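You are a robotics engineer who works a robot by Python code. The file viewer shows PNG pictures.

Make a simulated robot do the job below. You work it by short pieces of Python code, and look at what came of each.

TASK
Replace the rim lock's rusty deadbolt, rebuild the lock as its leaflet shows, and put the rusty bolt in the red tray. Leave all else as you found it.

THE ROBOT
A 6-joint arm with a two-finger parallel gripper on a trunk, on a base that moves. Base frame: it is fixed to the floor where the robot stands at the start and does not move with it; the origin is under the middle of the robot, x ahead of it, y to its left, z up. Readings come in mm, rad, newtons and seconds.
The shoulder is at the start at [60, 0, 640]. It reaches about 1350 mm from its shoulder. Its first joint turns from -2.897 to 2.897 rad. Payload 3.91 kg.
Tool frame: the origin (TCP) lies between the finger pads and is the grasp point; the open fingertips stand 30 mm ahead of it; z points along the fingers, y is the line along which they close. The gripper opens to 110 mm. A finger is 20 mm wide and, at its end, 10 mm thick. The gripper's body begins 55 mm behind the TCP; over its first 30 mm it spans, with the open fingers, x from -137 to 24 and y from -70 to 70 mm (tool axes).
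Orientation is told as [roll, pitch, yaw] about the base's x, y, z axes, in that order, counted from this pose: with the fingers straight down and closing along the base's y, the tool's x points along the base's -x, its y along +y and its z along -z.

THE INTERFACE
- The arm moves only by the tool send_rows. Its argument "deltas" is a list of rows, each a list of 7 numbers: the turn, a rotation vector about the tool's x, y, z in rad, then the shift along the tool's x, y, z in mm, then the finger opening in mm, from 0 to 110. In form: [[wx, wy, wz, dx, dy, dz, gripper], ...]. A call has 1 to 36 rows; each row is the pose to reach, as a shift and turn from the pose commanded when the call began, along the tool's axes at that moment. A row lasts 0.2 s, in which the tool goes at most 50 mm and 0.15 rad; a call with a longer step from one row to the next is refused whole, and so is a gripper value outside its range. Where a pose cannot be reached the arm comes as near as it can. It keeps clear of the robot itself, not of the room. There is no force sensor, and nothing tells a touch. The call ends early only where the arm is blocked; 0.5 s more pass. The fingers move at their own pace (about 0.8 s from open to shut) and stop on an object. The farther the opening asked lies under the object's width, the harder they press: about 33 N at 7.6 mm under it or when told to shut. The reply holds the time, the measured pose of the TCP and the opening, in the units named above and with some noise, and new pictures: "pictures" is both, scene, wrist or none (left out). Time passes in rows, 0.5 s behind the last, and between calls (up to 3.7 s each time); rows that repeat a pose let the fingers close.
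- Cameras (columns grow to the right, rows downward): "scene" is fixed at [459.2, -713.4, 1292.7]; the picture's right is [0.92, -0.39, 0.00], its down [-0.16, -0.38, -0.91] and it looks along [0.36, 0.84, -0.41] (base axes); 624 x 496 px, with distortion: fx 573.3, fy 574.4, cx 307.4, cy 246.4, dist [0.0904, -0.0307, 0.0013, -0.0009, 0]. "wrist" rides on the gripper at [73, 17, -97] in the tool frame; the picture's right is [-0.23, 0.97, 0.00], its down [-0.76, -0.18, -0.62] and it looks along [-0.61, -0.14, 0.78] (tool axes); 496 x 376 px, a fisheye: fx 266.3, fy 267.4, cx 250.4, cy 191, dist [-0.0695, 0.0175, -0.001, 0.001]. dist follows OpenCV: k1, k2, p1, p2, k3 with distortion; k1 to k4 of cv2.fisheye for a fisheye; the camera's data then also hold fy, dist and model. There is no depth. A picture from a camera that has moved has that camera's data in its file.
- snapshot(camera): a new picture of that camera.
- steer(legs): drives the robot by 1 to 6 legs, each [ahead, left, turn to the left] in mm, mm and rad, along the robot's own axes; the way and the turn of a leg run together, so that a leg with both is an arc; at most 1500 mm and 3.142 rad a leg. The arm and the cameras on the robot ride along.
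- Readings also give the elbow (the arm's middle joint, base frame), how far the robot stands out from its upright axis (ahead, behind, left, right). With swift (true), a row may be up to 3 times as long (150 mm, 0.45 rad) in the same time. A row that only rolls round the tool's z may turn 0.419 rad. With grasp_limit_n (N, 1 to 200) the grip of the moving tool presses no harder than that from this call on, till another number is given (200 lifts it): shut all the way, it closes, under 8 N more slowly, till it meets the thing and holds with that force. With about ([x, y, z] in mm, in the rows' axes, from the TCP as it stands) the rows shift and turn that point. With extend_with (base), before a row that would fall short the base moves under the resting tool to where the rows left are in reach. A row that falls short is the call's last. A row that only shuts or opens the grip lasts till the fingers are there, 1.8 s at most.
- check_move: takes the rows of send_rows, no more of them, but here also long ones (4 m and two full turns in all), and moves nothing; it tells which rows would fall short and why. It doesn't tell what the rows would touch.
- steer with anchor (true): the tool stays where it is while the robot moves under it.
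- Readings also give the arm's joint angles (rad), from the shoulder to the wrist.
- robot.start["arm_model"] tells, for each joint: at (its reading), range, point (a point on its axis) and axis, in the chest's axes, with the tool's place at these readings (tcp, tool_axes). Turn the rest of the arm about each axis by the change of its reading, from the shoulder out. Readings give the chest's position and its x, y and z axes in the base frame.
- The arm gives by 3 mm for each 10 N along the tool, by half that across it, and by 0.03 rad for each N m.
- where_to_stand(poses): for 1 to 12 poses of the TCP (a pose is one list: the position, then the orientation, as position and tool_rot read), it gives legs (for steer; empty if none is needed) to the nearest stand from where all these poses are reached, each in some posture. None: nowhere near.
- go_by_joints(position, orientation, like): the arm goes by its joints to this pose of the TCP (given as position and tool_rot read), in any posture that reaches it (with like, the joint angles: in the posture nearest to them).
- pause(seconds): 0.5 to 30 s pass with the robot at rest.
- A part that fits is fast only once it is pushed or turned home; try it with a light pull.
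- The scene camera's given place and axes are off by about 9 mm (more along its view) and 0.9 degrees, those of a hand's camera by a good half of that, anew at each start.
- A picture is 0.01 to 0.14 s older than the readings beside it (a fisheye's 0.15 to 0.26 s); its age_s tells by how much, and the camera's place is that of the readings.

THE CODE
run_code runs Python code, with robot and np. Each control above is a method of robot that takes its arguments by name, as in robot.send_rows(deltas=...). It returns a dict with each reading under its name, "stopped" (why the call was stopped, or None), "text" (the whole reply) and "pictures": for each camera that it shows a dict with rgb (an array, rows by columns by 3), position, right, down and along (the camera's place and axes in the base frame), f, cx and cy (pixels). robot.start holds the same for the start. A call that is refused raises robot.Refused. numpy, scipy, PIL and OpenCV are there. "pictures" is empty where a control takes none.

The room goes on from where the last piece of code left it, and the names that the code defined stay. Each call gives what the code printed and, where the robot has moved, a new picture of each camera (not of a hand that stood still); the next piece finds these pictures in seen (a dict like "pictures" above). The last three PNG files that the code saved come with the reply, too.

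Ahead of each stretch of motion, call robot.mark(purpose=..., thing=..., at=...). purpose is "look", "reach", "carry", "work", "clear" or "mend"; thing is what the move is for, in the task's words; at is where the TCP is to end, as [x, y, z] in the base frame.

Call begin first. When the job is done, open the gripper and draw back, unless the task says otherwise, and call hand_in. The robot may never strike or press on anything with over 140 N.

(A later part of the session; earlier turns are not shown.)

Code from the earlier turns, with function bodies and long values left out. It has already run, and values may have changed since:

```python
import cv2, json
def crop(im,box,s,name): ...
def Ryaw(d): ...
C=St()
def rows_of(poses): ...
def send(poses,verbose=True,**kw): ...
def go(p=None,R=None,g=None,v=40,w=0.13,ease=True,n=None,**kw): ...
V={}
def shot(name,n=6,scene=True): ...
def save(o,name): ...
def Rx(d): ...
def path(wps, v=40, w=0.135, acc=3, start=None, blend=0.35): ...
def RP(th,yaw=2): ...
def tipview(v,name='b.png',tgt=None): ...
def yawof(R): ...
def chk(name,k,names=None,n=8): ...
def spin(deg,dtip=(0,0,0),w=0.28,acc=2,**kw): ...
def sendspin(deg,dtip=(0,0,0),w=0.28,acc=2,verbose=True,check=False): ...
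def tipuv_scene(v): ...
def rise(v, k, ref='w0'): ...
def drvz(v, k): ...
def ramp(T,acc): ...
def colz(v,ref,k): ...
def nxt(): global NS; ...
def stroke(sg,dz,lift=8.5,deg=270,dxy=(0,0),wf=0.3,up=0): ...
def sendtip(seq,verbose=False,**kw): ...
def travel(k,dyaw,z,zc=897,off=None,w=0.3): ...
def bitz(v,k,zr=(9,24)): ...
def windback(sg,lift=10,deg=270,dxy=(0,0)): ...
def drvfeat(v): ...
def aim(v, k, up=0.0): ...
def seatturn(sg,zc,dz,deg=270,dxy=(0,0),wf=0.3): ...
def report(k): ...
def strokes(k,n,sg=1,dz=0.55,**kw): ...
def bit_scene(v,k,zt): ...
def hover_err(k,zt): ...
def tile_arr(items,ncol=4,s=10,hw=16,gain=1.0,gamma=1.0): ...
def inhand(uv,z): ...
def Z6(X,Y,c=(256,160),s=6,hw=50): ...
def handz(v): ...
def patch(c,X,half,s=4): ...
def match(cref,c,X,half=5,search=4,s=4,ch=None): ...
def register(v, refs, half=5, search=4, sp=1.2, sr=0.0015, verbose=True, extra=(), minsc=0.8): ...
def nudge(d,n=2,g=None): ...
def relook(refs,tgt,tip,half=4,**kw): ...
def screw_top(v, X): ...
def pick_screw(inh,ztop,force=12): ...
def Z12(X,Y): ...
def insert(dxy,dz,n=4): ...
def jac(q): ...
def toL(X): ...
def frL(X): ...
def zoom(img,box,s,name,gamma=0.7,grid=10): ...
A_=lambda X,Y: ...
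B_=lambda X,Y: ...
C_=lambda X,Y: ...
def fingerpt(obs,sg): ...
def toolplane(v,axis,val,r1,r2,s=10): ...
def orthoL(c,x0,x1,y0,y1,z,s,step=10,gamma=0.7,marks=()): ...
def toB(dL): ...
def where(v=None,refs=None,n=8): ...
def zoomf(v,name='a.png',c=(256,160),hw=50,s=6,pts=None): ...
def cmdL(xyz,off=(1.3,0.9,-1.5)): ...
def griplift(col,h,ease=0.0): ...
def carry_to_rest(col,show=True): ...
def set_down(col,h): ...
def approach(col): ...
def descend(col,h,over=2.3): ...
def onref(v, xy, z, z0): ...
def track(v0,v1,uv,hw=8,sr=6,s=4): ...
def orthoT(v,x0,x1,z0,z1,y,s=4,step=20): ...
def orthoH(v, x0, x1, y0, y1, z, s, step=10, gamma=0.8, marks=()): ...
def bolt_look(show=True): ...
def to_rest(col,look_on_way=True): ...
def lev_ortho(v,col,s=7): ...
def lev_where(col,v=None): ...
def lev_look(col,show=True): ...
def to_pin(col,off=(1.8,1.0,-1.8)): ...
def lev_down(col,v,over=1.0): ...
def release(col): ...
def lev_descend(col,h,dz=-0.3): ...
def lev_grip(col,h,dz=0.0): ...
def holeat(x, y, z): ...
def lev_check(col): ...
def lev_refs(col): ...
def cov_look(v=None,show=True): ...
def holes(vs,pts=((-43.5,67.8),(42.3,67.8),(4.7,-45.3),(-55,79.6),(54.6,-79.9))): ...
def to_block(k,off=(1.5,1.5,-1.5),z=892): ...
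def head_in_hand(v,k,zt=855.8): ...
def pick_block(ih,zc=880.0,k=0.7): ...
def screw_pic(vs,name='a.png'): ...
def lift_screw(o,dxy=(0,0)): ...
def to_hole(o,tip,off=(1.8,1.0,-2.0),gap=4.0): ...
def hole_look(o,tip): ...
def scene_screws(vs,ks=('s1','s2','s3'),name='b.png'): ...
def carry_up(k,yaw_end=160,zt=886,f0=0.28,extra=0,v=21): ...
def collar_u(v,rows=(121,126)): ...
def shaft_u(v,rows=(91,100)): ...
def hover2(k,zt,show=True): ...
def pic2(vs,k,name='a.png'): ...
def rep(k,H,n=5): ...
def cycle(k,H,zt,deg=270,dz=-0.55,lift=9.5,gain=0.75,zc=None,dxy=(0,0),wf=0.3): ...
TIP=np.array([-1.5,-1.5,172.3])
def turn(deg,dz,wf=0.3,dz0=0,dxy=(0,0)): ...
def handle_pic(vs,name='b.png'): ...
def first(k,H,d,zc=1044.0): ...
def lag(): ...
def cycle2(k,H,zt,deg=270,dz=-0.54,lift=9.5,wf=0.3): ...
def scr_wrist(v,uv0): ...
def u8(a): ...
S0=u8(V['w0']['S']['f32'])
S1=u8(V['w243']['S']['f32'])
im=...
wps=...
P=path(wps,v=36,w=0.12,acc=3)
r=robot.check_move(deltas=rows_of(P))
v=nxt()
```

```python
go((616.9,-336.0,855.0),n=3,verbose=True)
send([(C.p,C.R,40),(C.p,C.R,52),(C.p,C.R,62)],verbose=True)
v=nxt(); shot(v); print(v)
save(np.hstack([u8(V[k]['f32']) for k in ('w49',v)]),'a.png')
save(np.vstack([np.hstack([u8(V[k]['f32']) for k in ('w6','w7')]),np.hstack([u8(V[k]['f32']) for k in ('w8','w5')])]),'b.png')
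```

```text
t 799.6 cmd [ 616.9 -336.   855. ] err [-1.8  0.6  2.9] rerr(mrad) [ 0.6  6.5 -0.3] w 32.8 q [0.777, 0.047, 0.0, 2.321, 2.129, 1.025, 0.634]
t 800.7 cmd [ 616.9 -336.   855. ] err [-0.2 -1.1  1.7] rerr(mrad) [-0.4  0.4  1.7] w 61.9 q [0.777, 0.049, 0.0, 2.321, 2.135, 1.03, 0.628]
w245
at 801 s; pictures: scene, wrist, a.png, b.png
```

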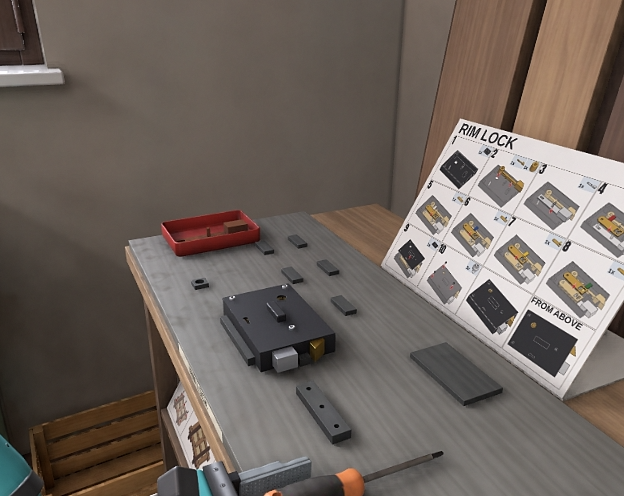

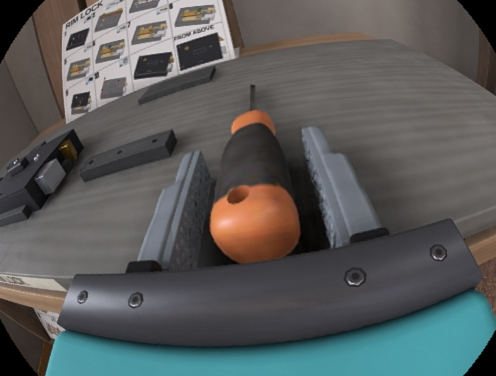

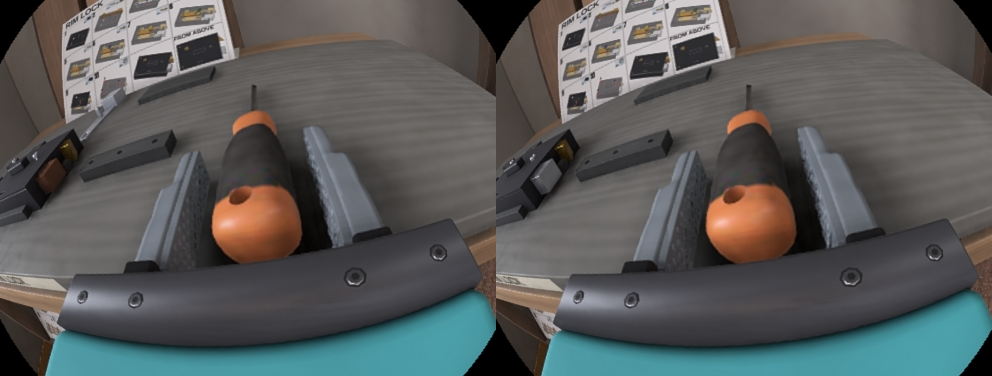

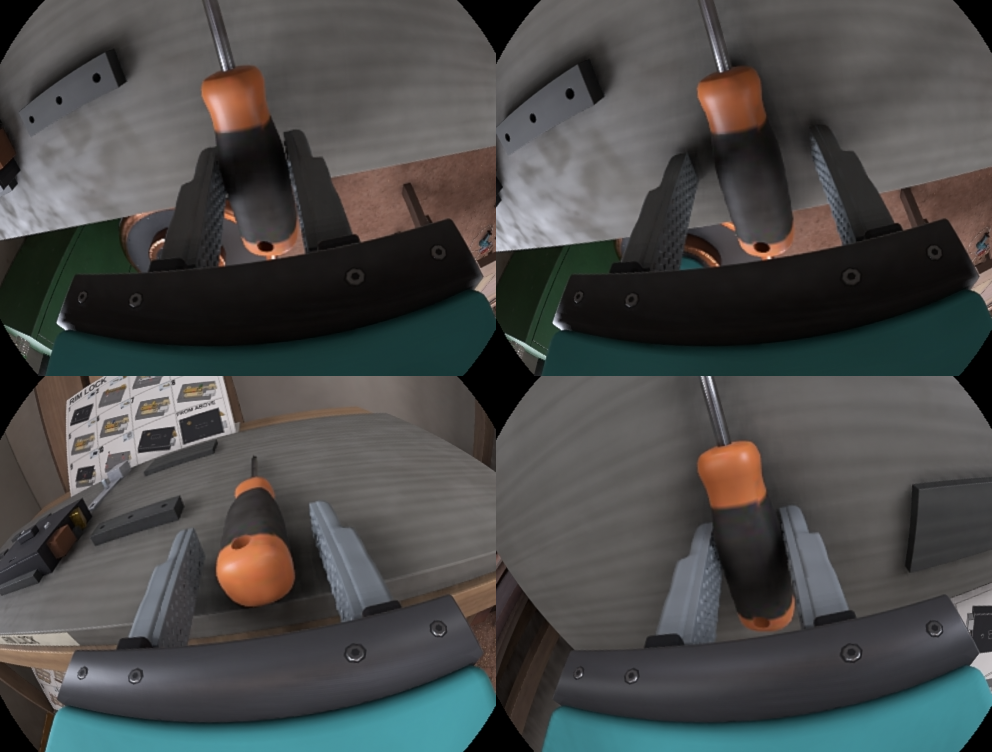

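```python
wps=[((615,-336,868),RP(68),64),((618,-335.8,877),RP(45),64),((629,-335.6,878),RP(15),62),((635,-335.5,870.5),RP(0),56)]
P=path(wps,v=30,w=0.13,acc=3)
for p,R,g in P:
    tips=[p+R@np.array([sx*10,0,30]) for sx in (-1,1)]
    print(np.round(p,1), round(min(t[2] for t in tips),1))
r=robot.check_move(deltas=rows_of(P)); print(r['text'])
if 'every row is in reach' in r['text']:
    robot.mark(purpose='reach',thing='screwdriver handle from above',at=[635,-335.5,870.5])
    send(P,verbose=True)
    v=nxt(); shot(v); print(v)
    save(np.hstack([u8(V[k]['f32']) for k in ('w7',v)]),'a.png')
```

```text
[ 616.8 -336.   855.8] 843.6
[ 616.4 -336.   858.3] 844.3
[ 615.8 -336.   862.3] 845.5
[ 615.2 -336.   867.2] 847.1
[ 615.8 -335.9  870.5] 847.4
[ 616.8 -335.9  873.3] 847.7
[ 617.8 -335.8  876.1] 848.4
[ 619.9 -335.8  877.2] 847.7
[ 622.5 -335.7  877.4] 846.8
[ 625.2 -335.7  877.7] 846.3
[ 627.9 -335.6  877.9] 846.3
[ 630.7 -335.6  875.9] 844.6
[ 633.1 -335.5  872.9] 842.2
[ 634.5 -335.5  871.1] 840.9
[ 635.  -335.5  870.5] 840.5
every row is in reach
t 804.4 cmd [ 635.  -335.5  870.5] err [-1.  -1.2  0.5] rerr(mrad) [ 3.   0.1 -1.3] w 56.1 q [0.532, 0.143, 0.0, 1.77, 0.003, 1.223, 2.576]
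w246
at 804 s; pictures: scene, wrist, a.png
```

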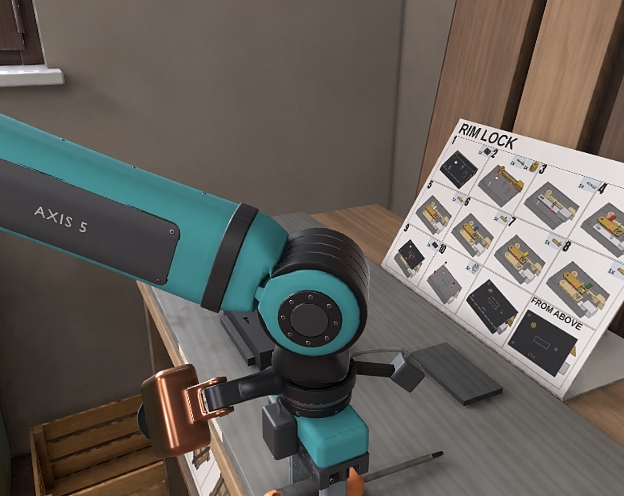

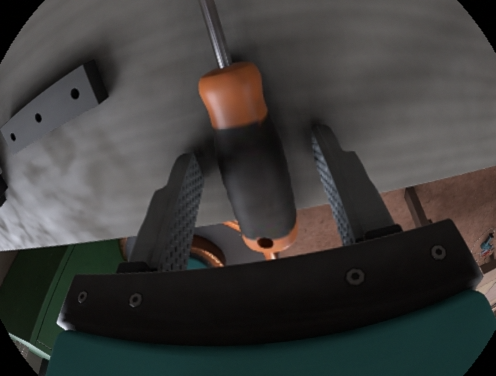

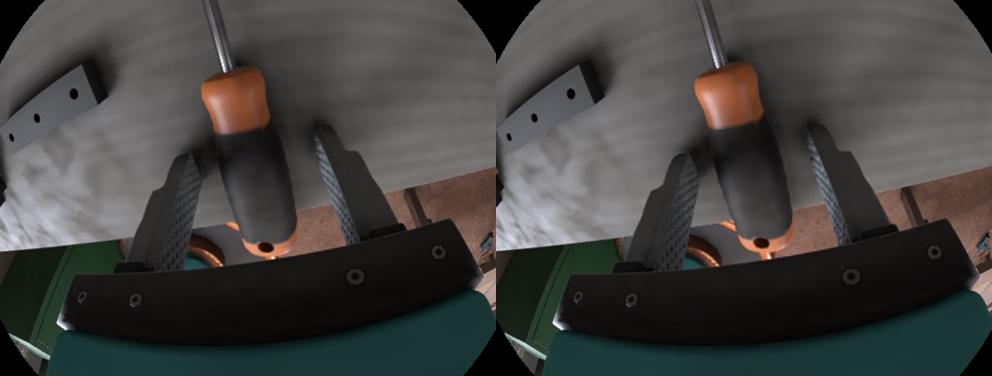

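```python
send([(C.p,C.R,0)],verbose=True)
print(C.last['gripper_width'])
wps=[((645,-336,900),Ryaw(-174),0),((754,-352,912),Ryaw(-90),0),((866,-367,900),Ryaw(-3),0),((873,-368,876),Ryaw(1),0)]
P=path(wps,v=36,w=0.135,acc=3)
print(len(P))
r=robot.check_move(deltas=rows_of(P)); print(r['text'])
if 'every row is in reach' in r['text'] and 30<C.last['gripper_width']<35 and len(P)<=36:
    robot.mark(purpose='carry',thing='screwdriver to where it lay',at=[873,-368,870])
    send(P,verbose=True)
    v=nxt(); shot(v); print(v)
    save(np.hstack([u8(V[k]['f32']) for k in ('w5',v)]),'a.png')
```

```text
t 805.0 cmd [ 635.  -335.5  870.5] err [-1.2 -0.   1. ] rerr(mrad) [ 4.   0.1 -1.3] w 32.8 q [0.531, 0.143, 0.0, 1.772, 0.003, 1.225, 2.576]
32.8
27
every row is in reach
t 810.9 cmd [ 873. -368.  876.] err [ 0.5 -0.7 -0.5] rerr(mrad) [-0.   3.  -3.5] w 32.8 q [0.426, 0.531, 0.0, 1.201, 0.0, 1.408, -0.44]
w247
at 811 s; pictures: scene, wrist, a.png
```

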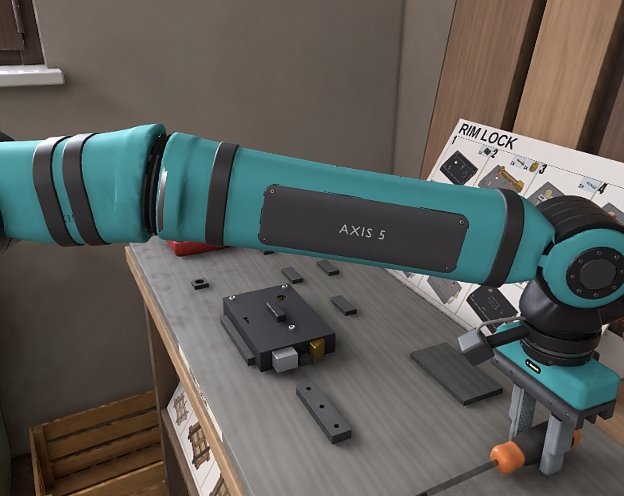

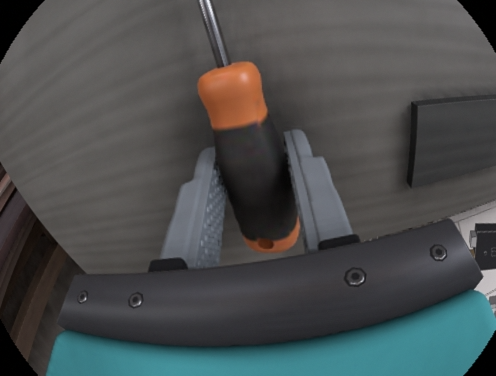

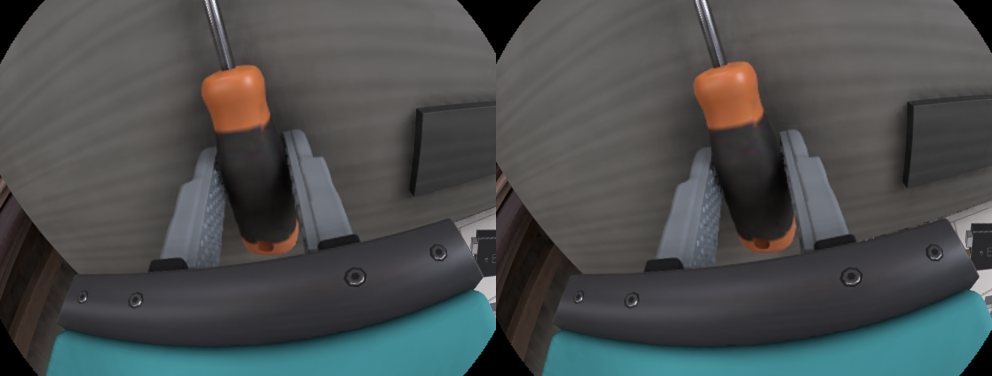

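```python
go((873,-368,870.3),n=2,verbose=True)
robot.mark(purpose='clear',thing='screwdriver',at=[640,-330,1100])
send([(C.p,C.R,42),(C.p,C.R,54),(C.p,C.R,64)],verbose=True)
v=nxt(); shot(v); print(v)
wps=[((870,-368,930),Ryaw(1),70),((800,-355,1030),Ryaw(1),80),((640,-330,1100),Ryaw(1),80)]
P=path(wps,v=40,w=0.135,acc=3)
print(len(P), robot.check_move(deltas=rows_of(P))['text'])
```

```text
t 811.7 cmd [ 873.  -368.   870.3] err [ 0.8 -1.   1. ] rerr(mrad) [-0.   3.  -3.5] w 32.8 q [0.426, 0.532, 0.0, 1.206, 0.0, 1.401, -0.442]
t 812.8 cmd [ 873.  -368.   870.3] err [ 1.2 -0.6  0.7] rerr(mrad) [-2.  -1.  -4.5] w 64.0 q [0.426, 0.531, 0.0, 1.21, 0.002, 1.396, -0.442]
w248
12 every row is in reach
at 813 s; pictures: scene, wrist
```

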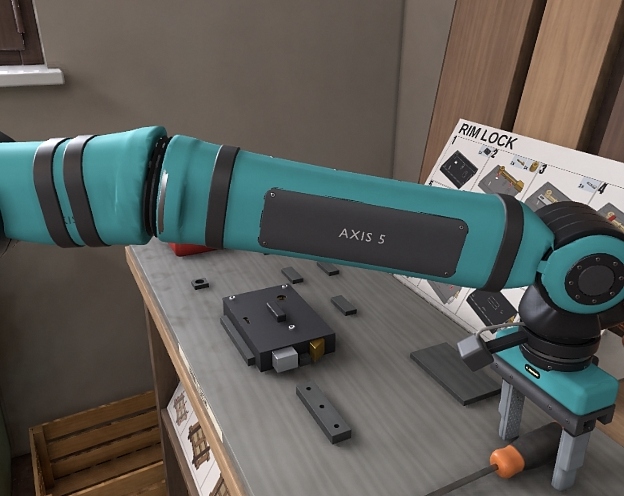

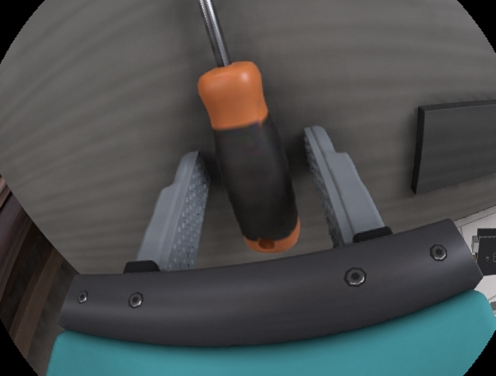

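```python
wps=[((871,-368,930),Ryaw(1),70),((790,-375,1090),Ryaw(1),80)]
P=path(wps,v=40,w=0.135,acc=3)
t=robot.check_move(deltas=rows_of(P))['text']; print(len(P),t)
robot.mark(purpose='clear',thing='screwdriver',at=[790,-375,1090])
send(P,verbose=True)
v=nxt(); shot(v); print(v)
S1=u8(V[v]['S']['f32'])
im=np.vstack([cv2.resize(S[196:496,120:624],None,fx=2,fy=2,interpolation=cv2.INTER_CUBIC) for S in (S0,S1)])
save(im,'b.png')
```

```text
9 every row is in reach
t 815.1 cmd [ 790. -375. 1090.] err [ 0.3 -0.8 -1.2] rerr(mrad) [ 0.  -1.  -4.5] w 78.7 q [0.478, 0.417, 0.0, 0.988, 0.003, 1.73, -0.492]
w249
at 815 s; pictures: scene, wrist, b.png
```

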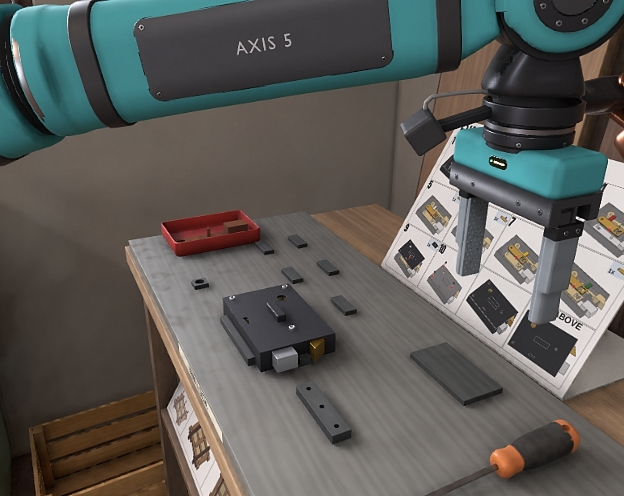

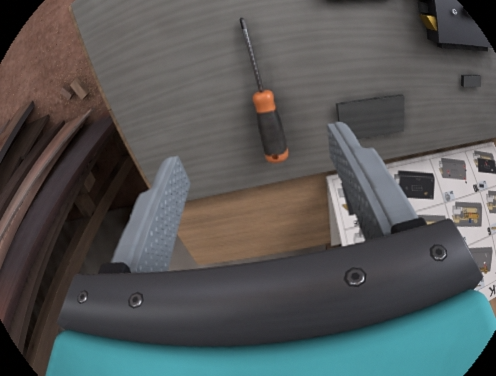

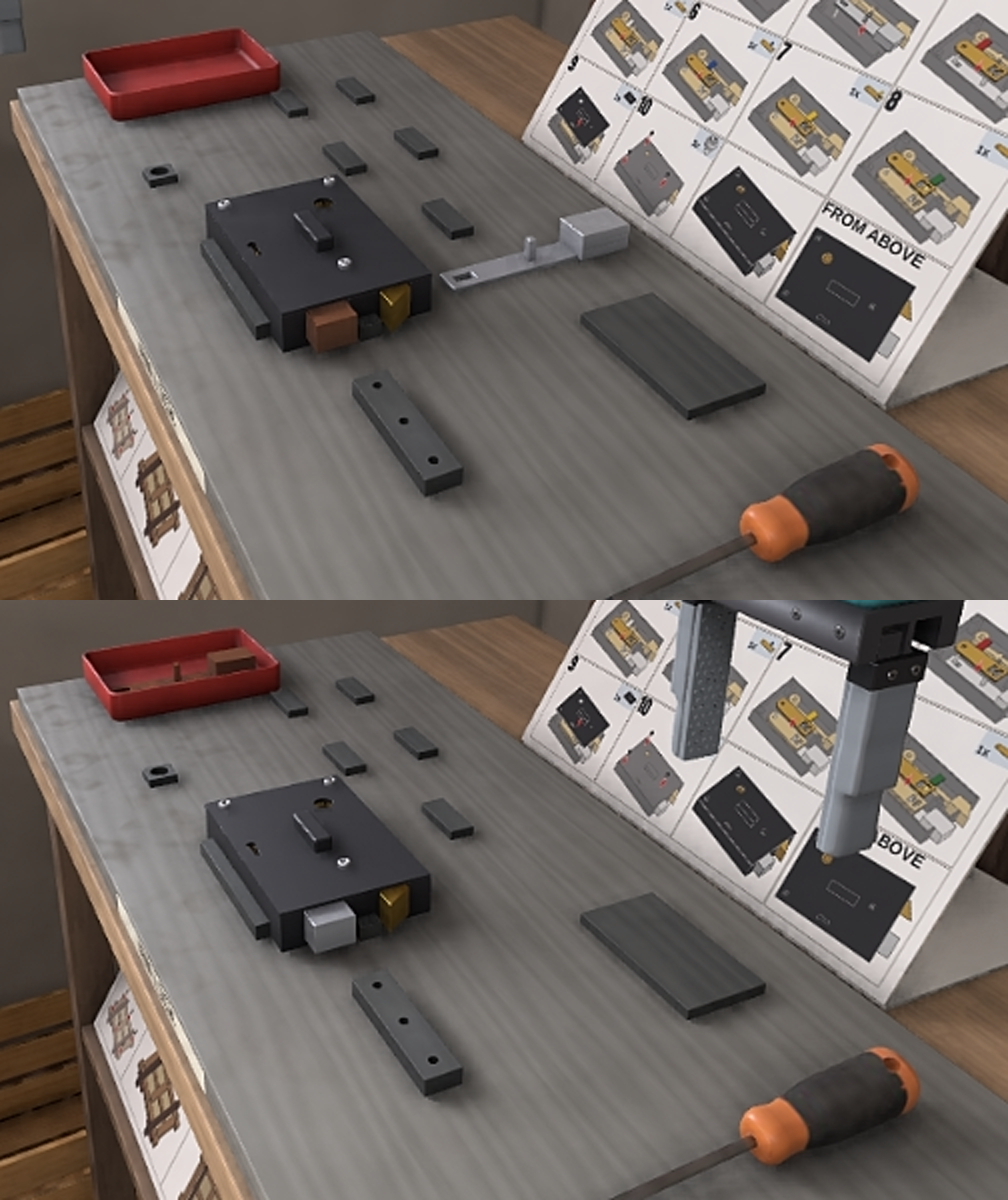

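Request:
hand_in()

```text
Handed in.
```

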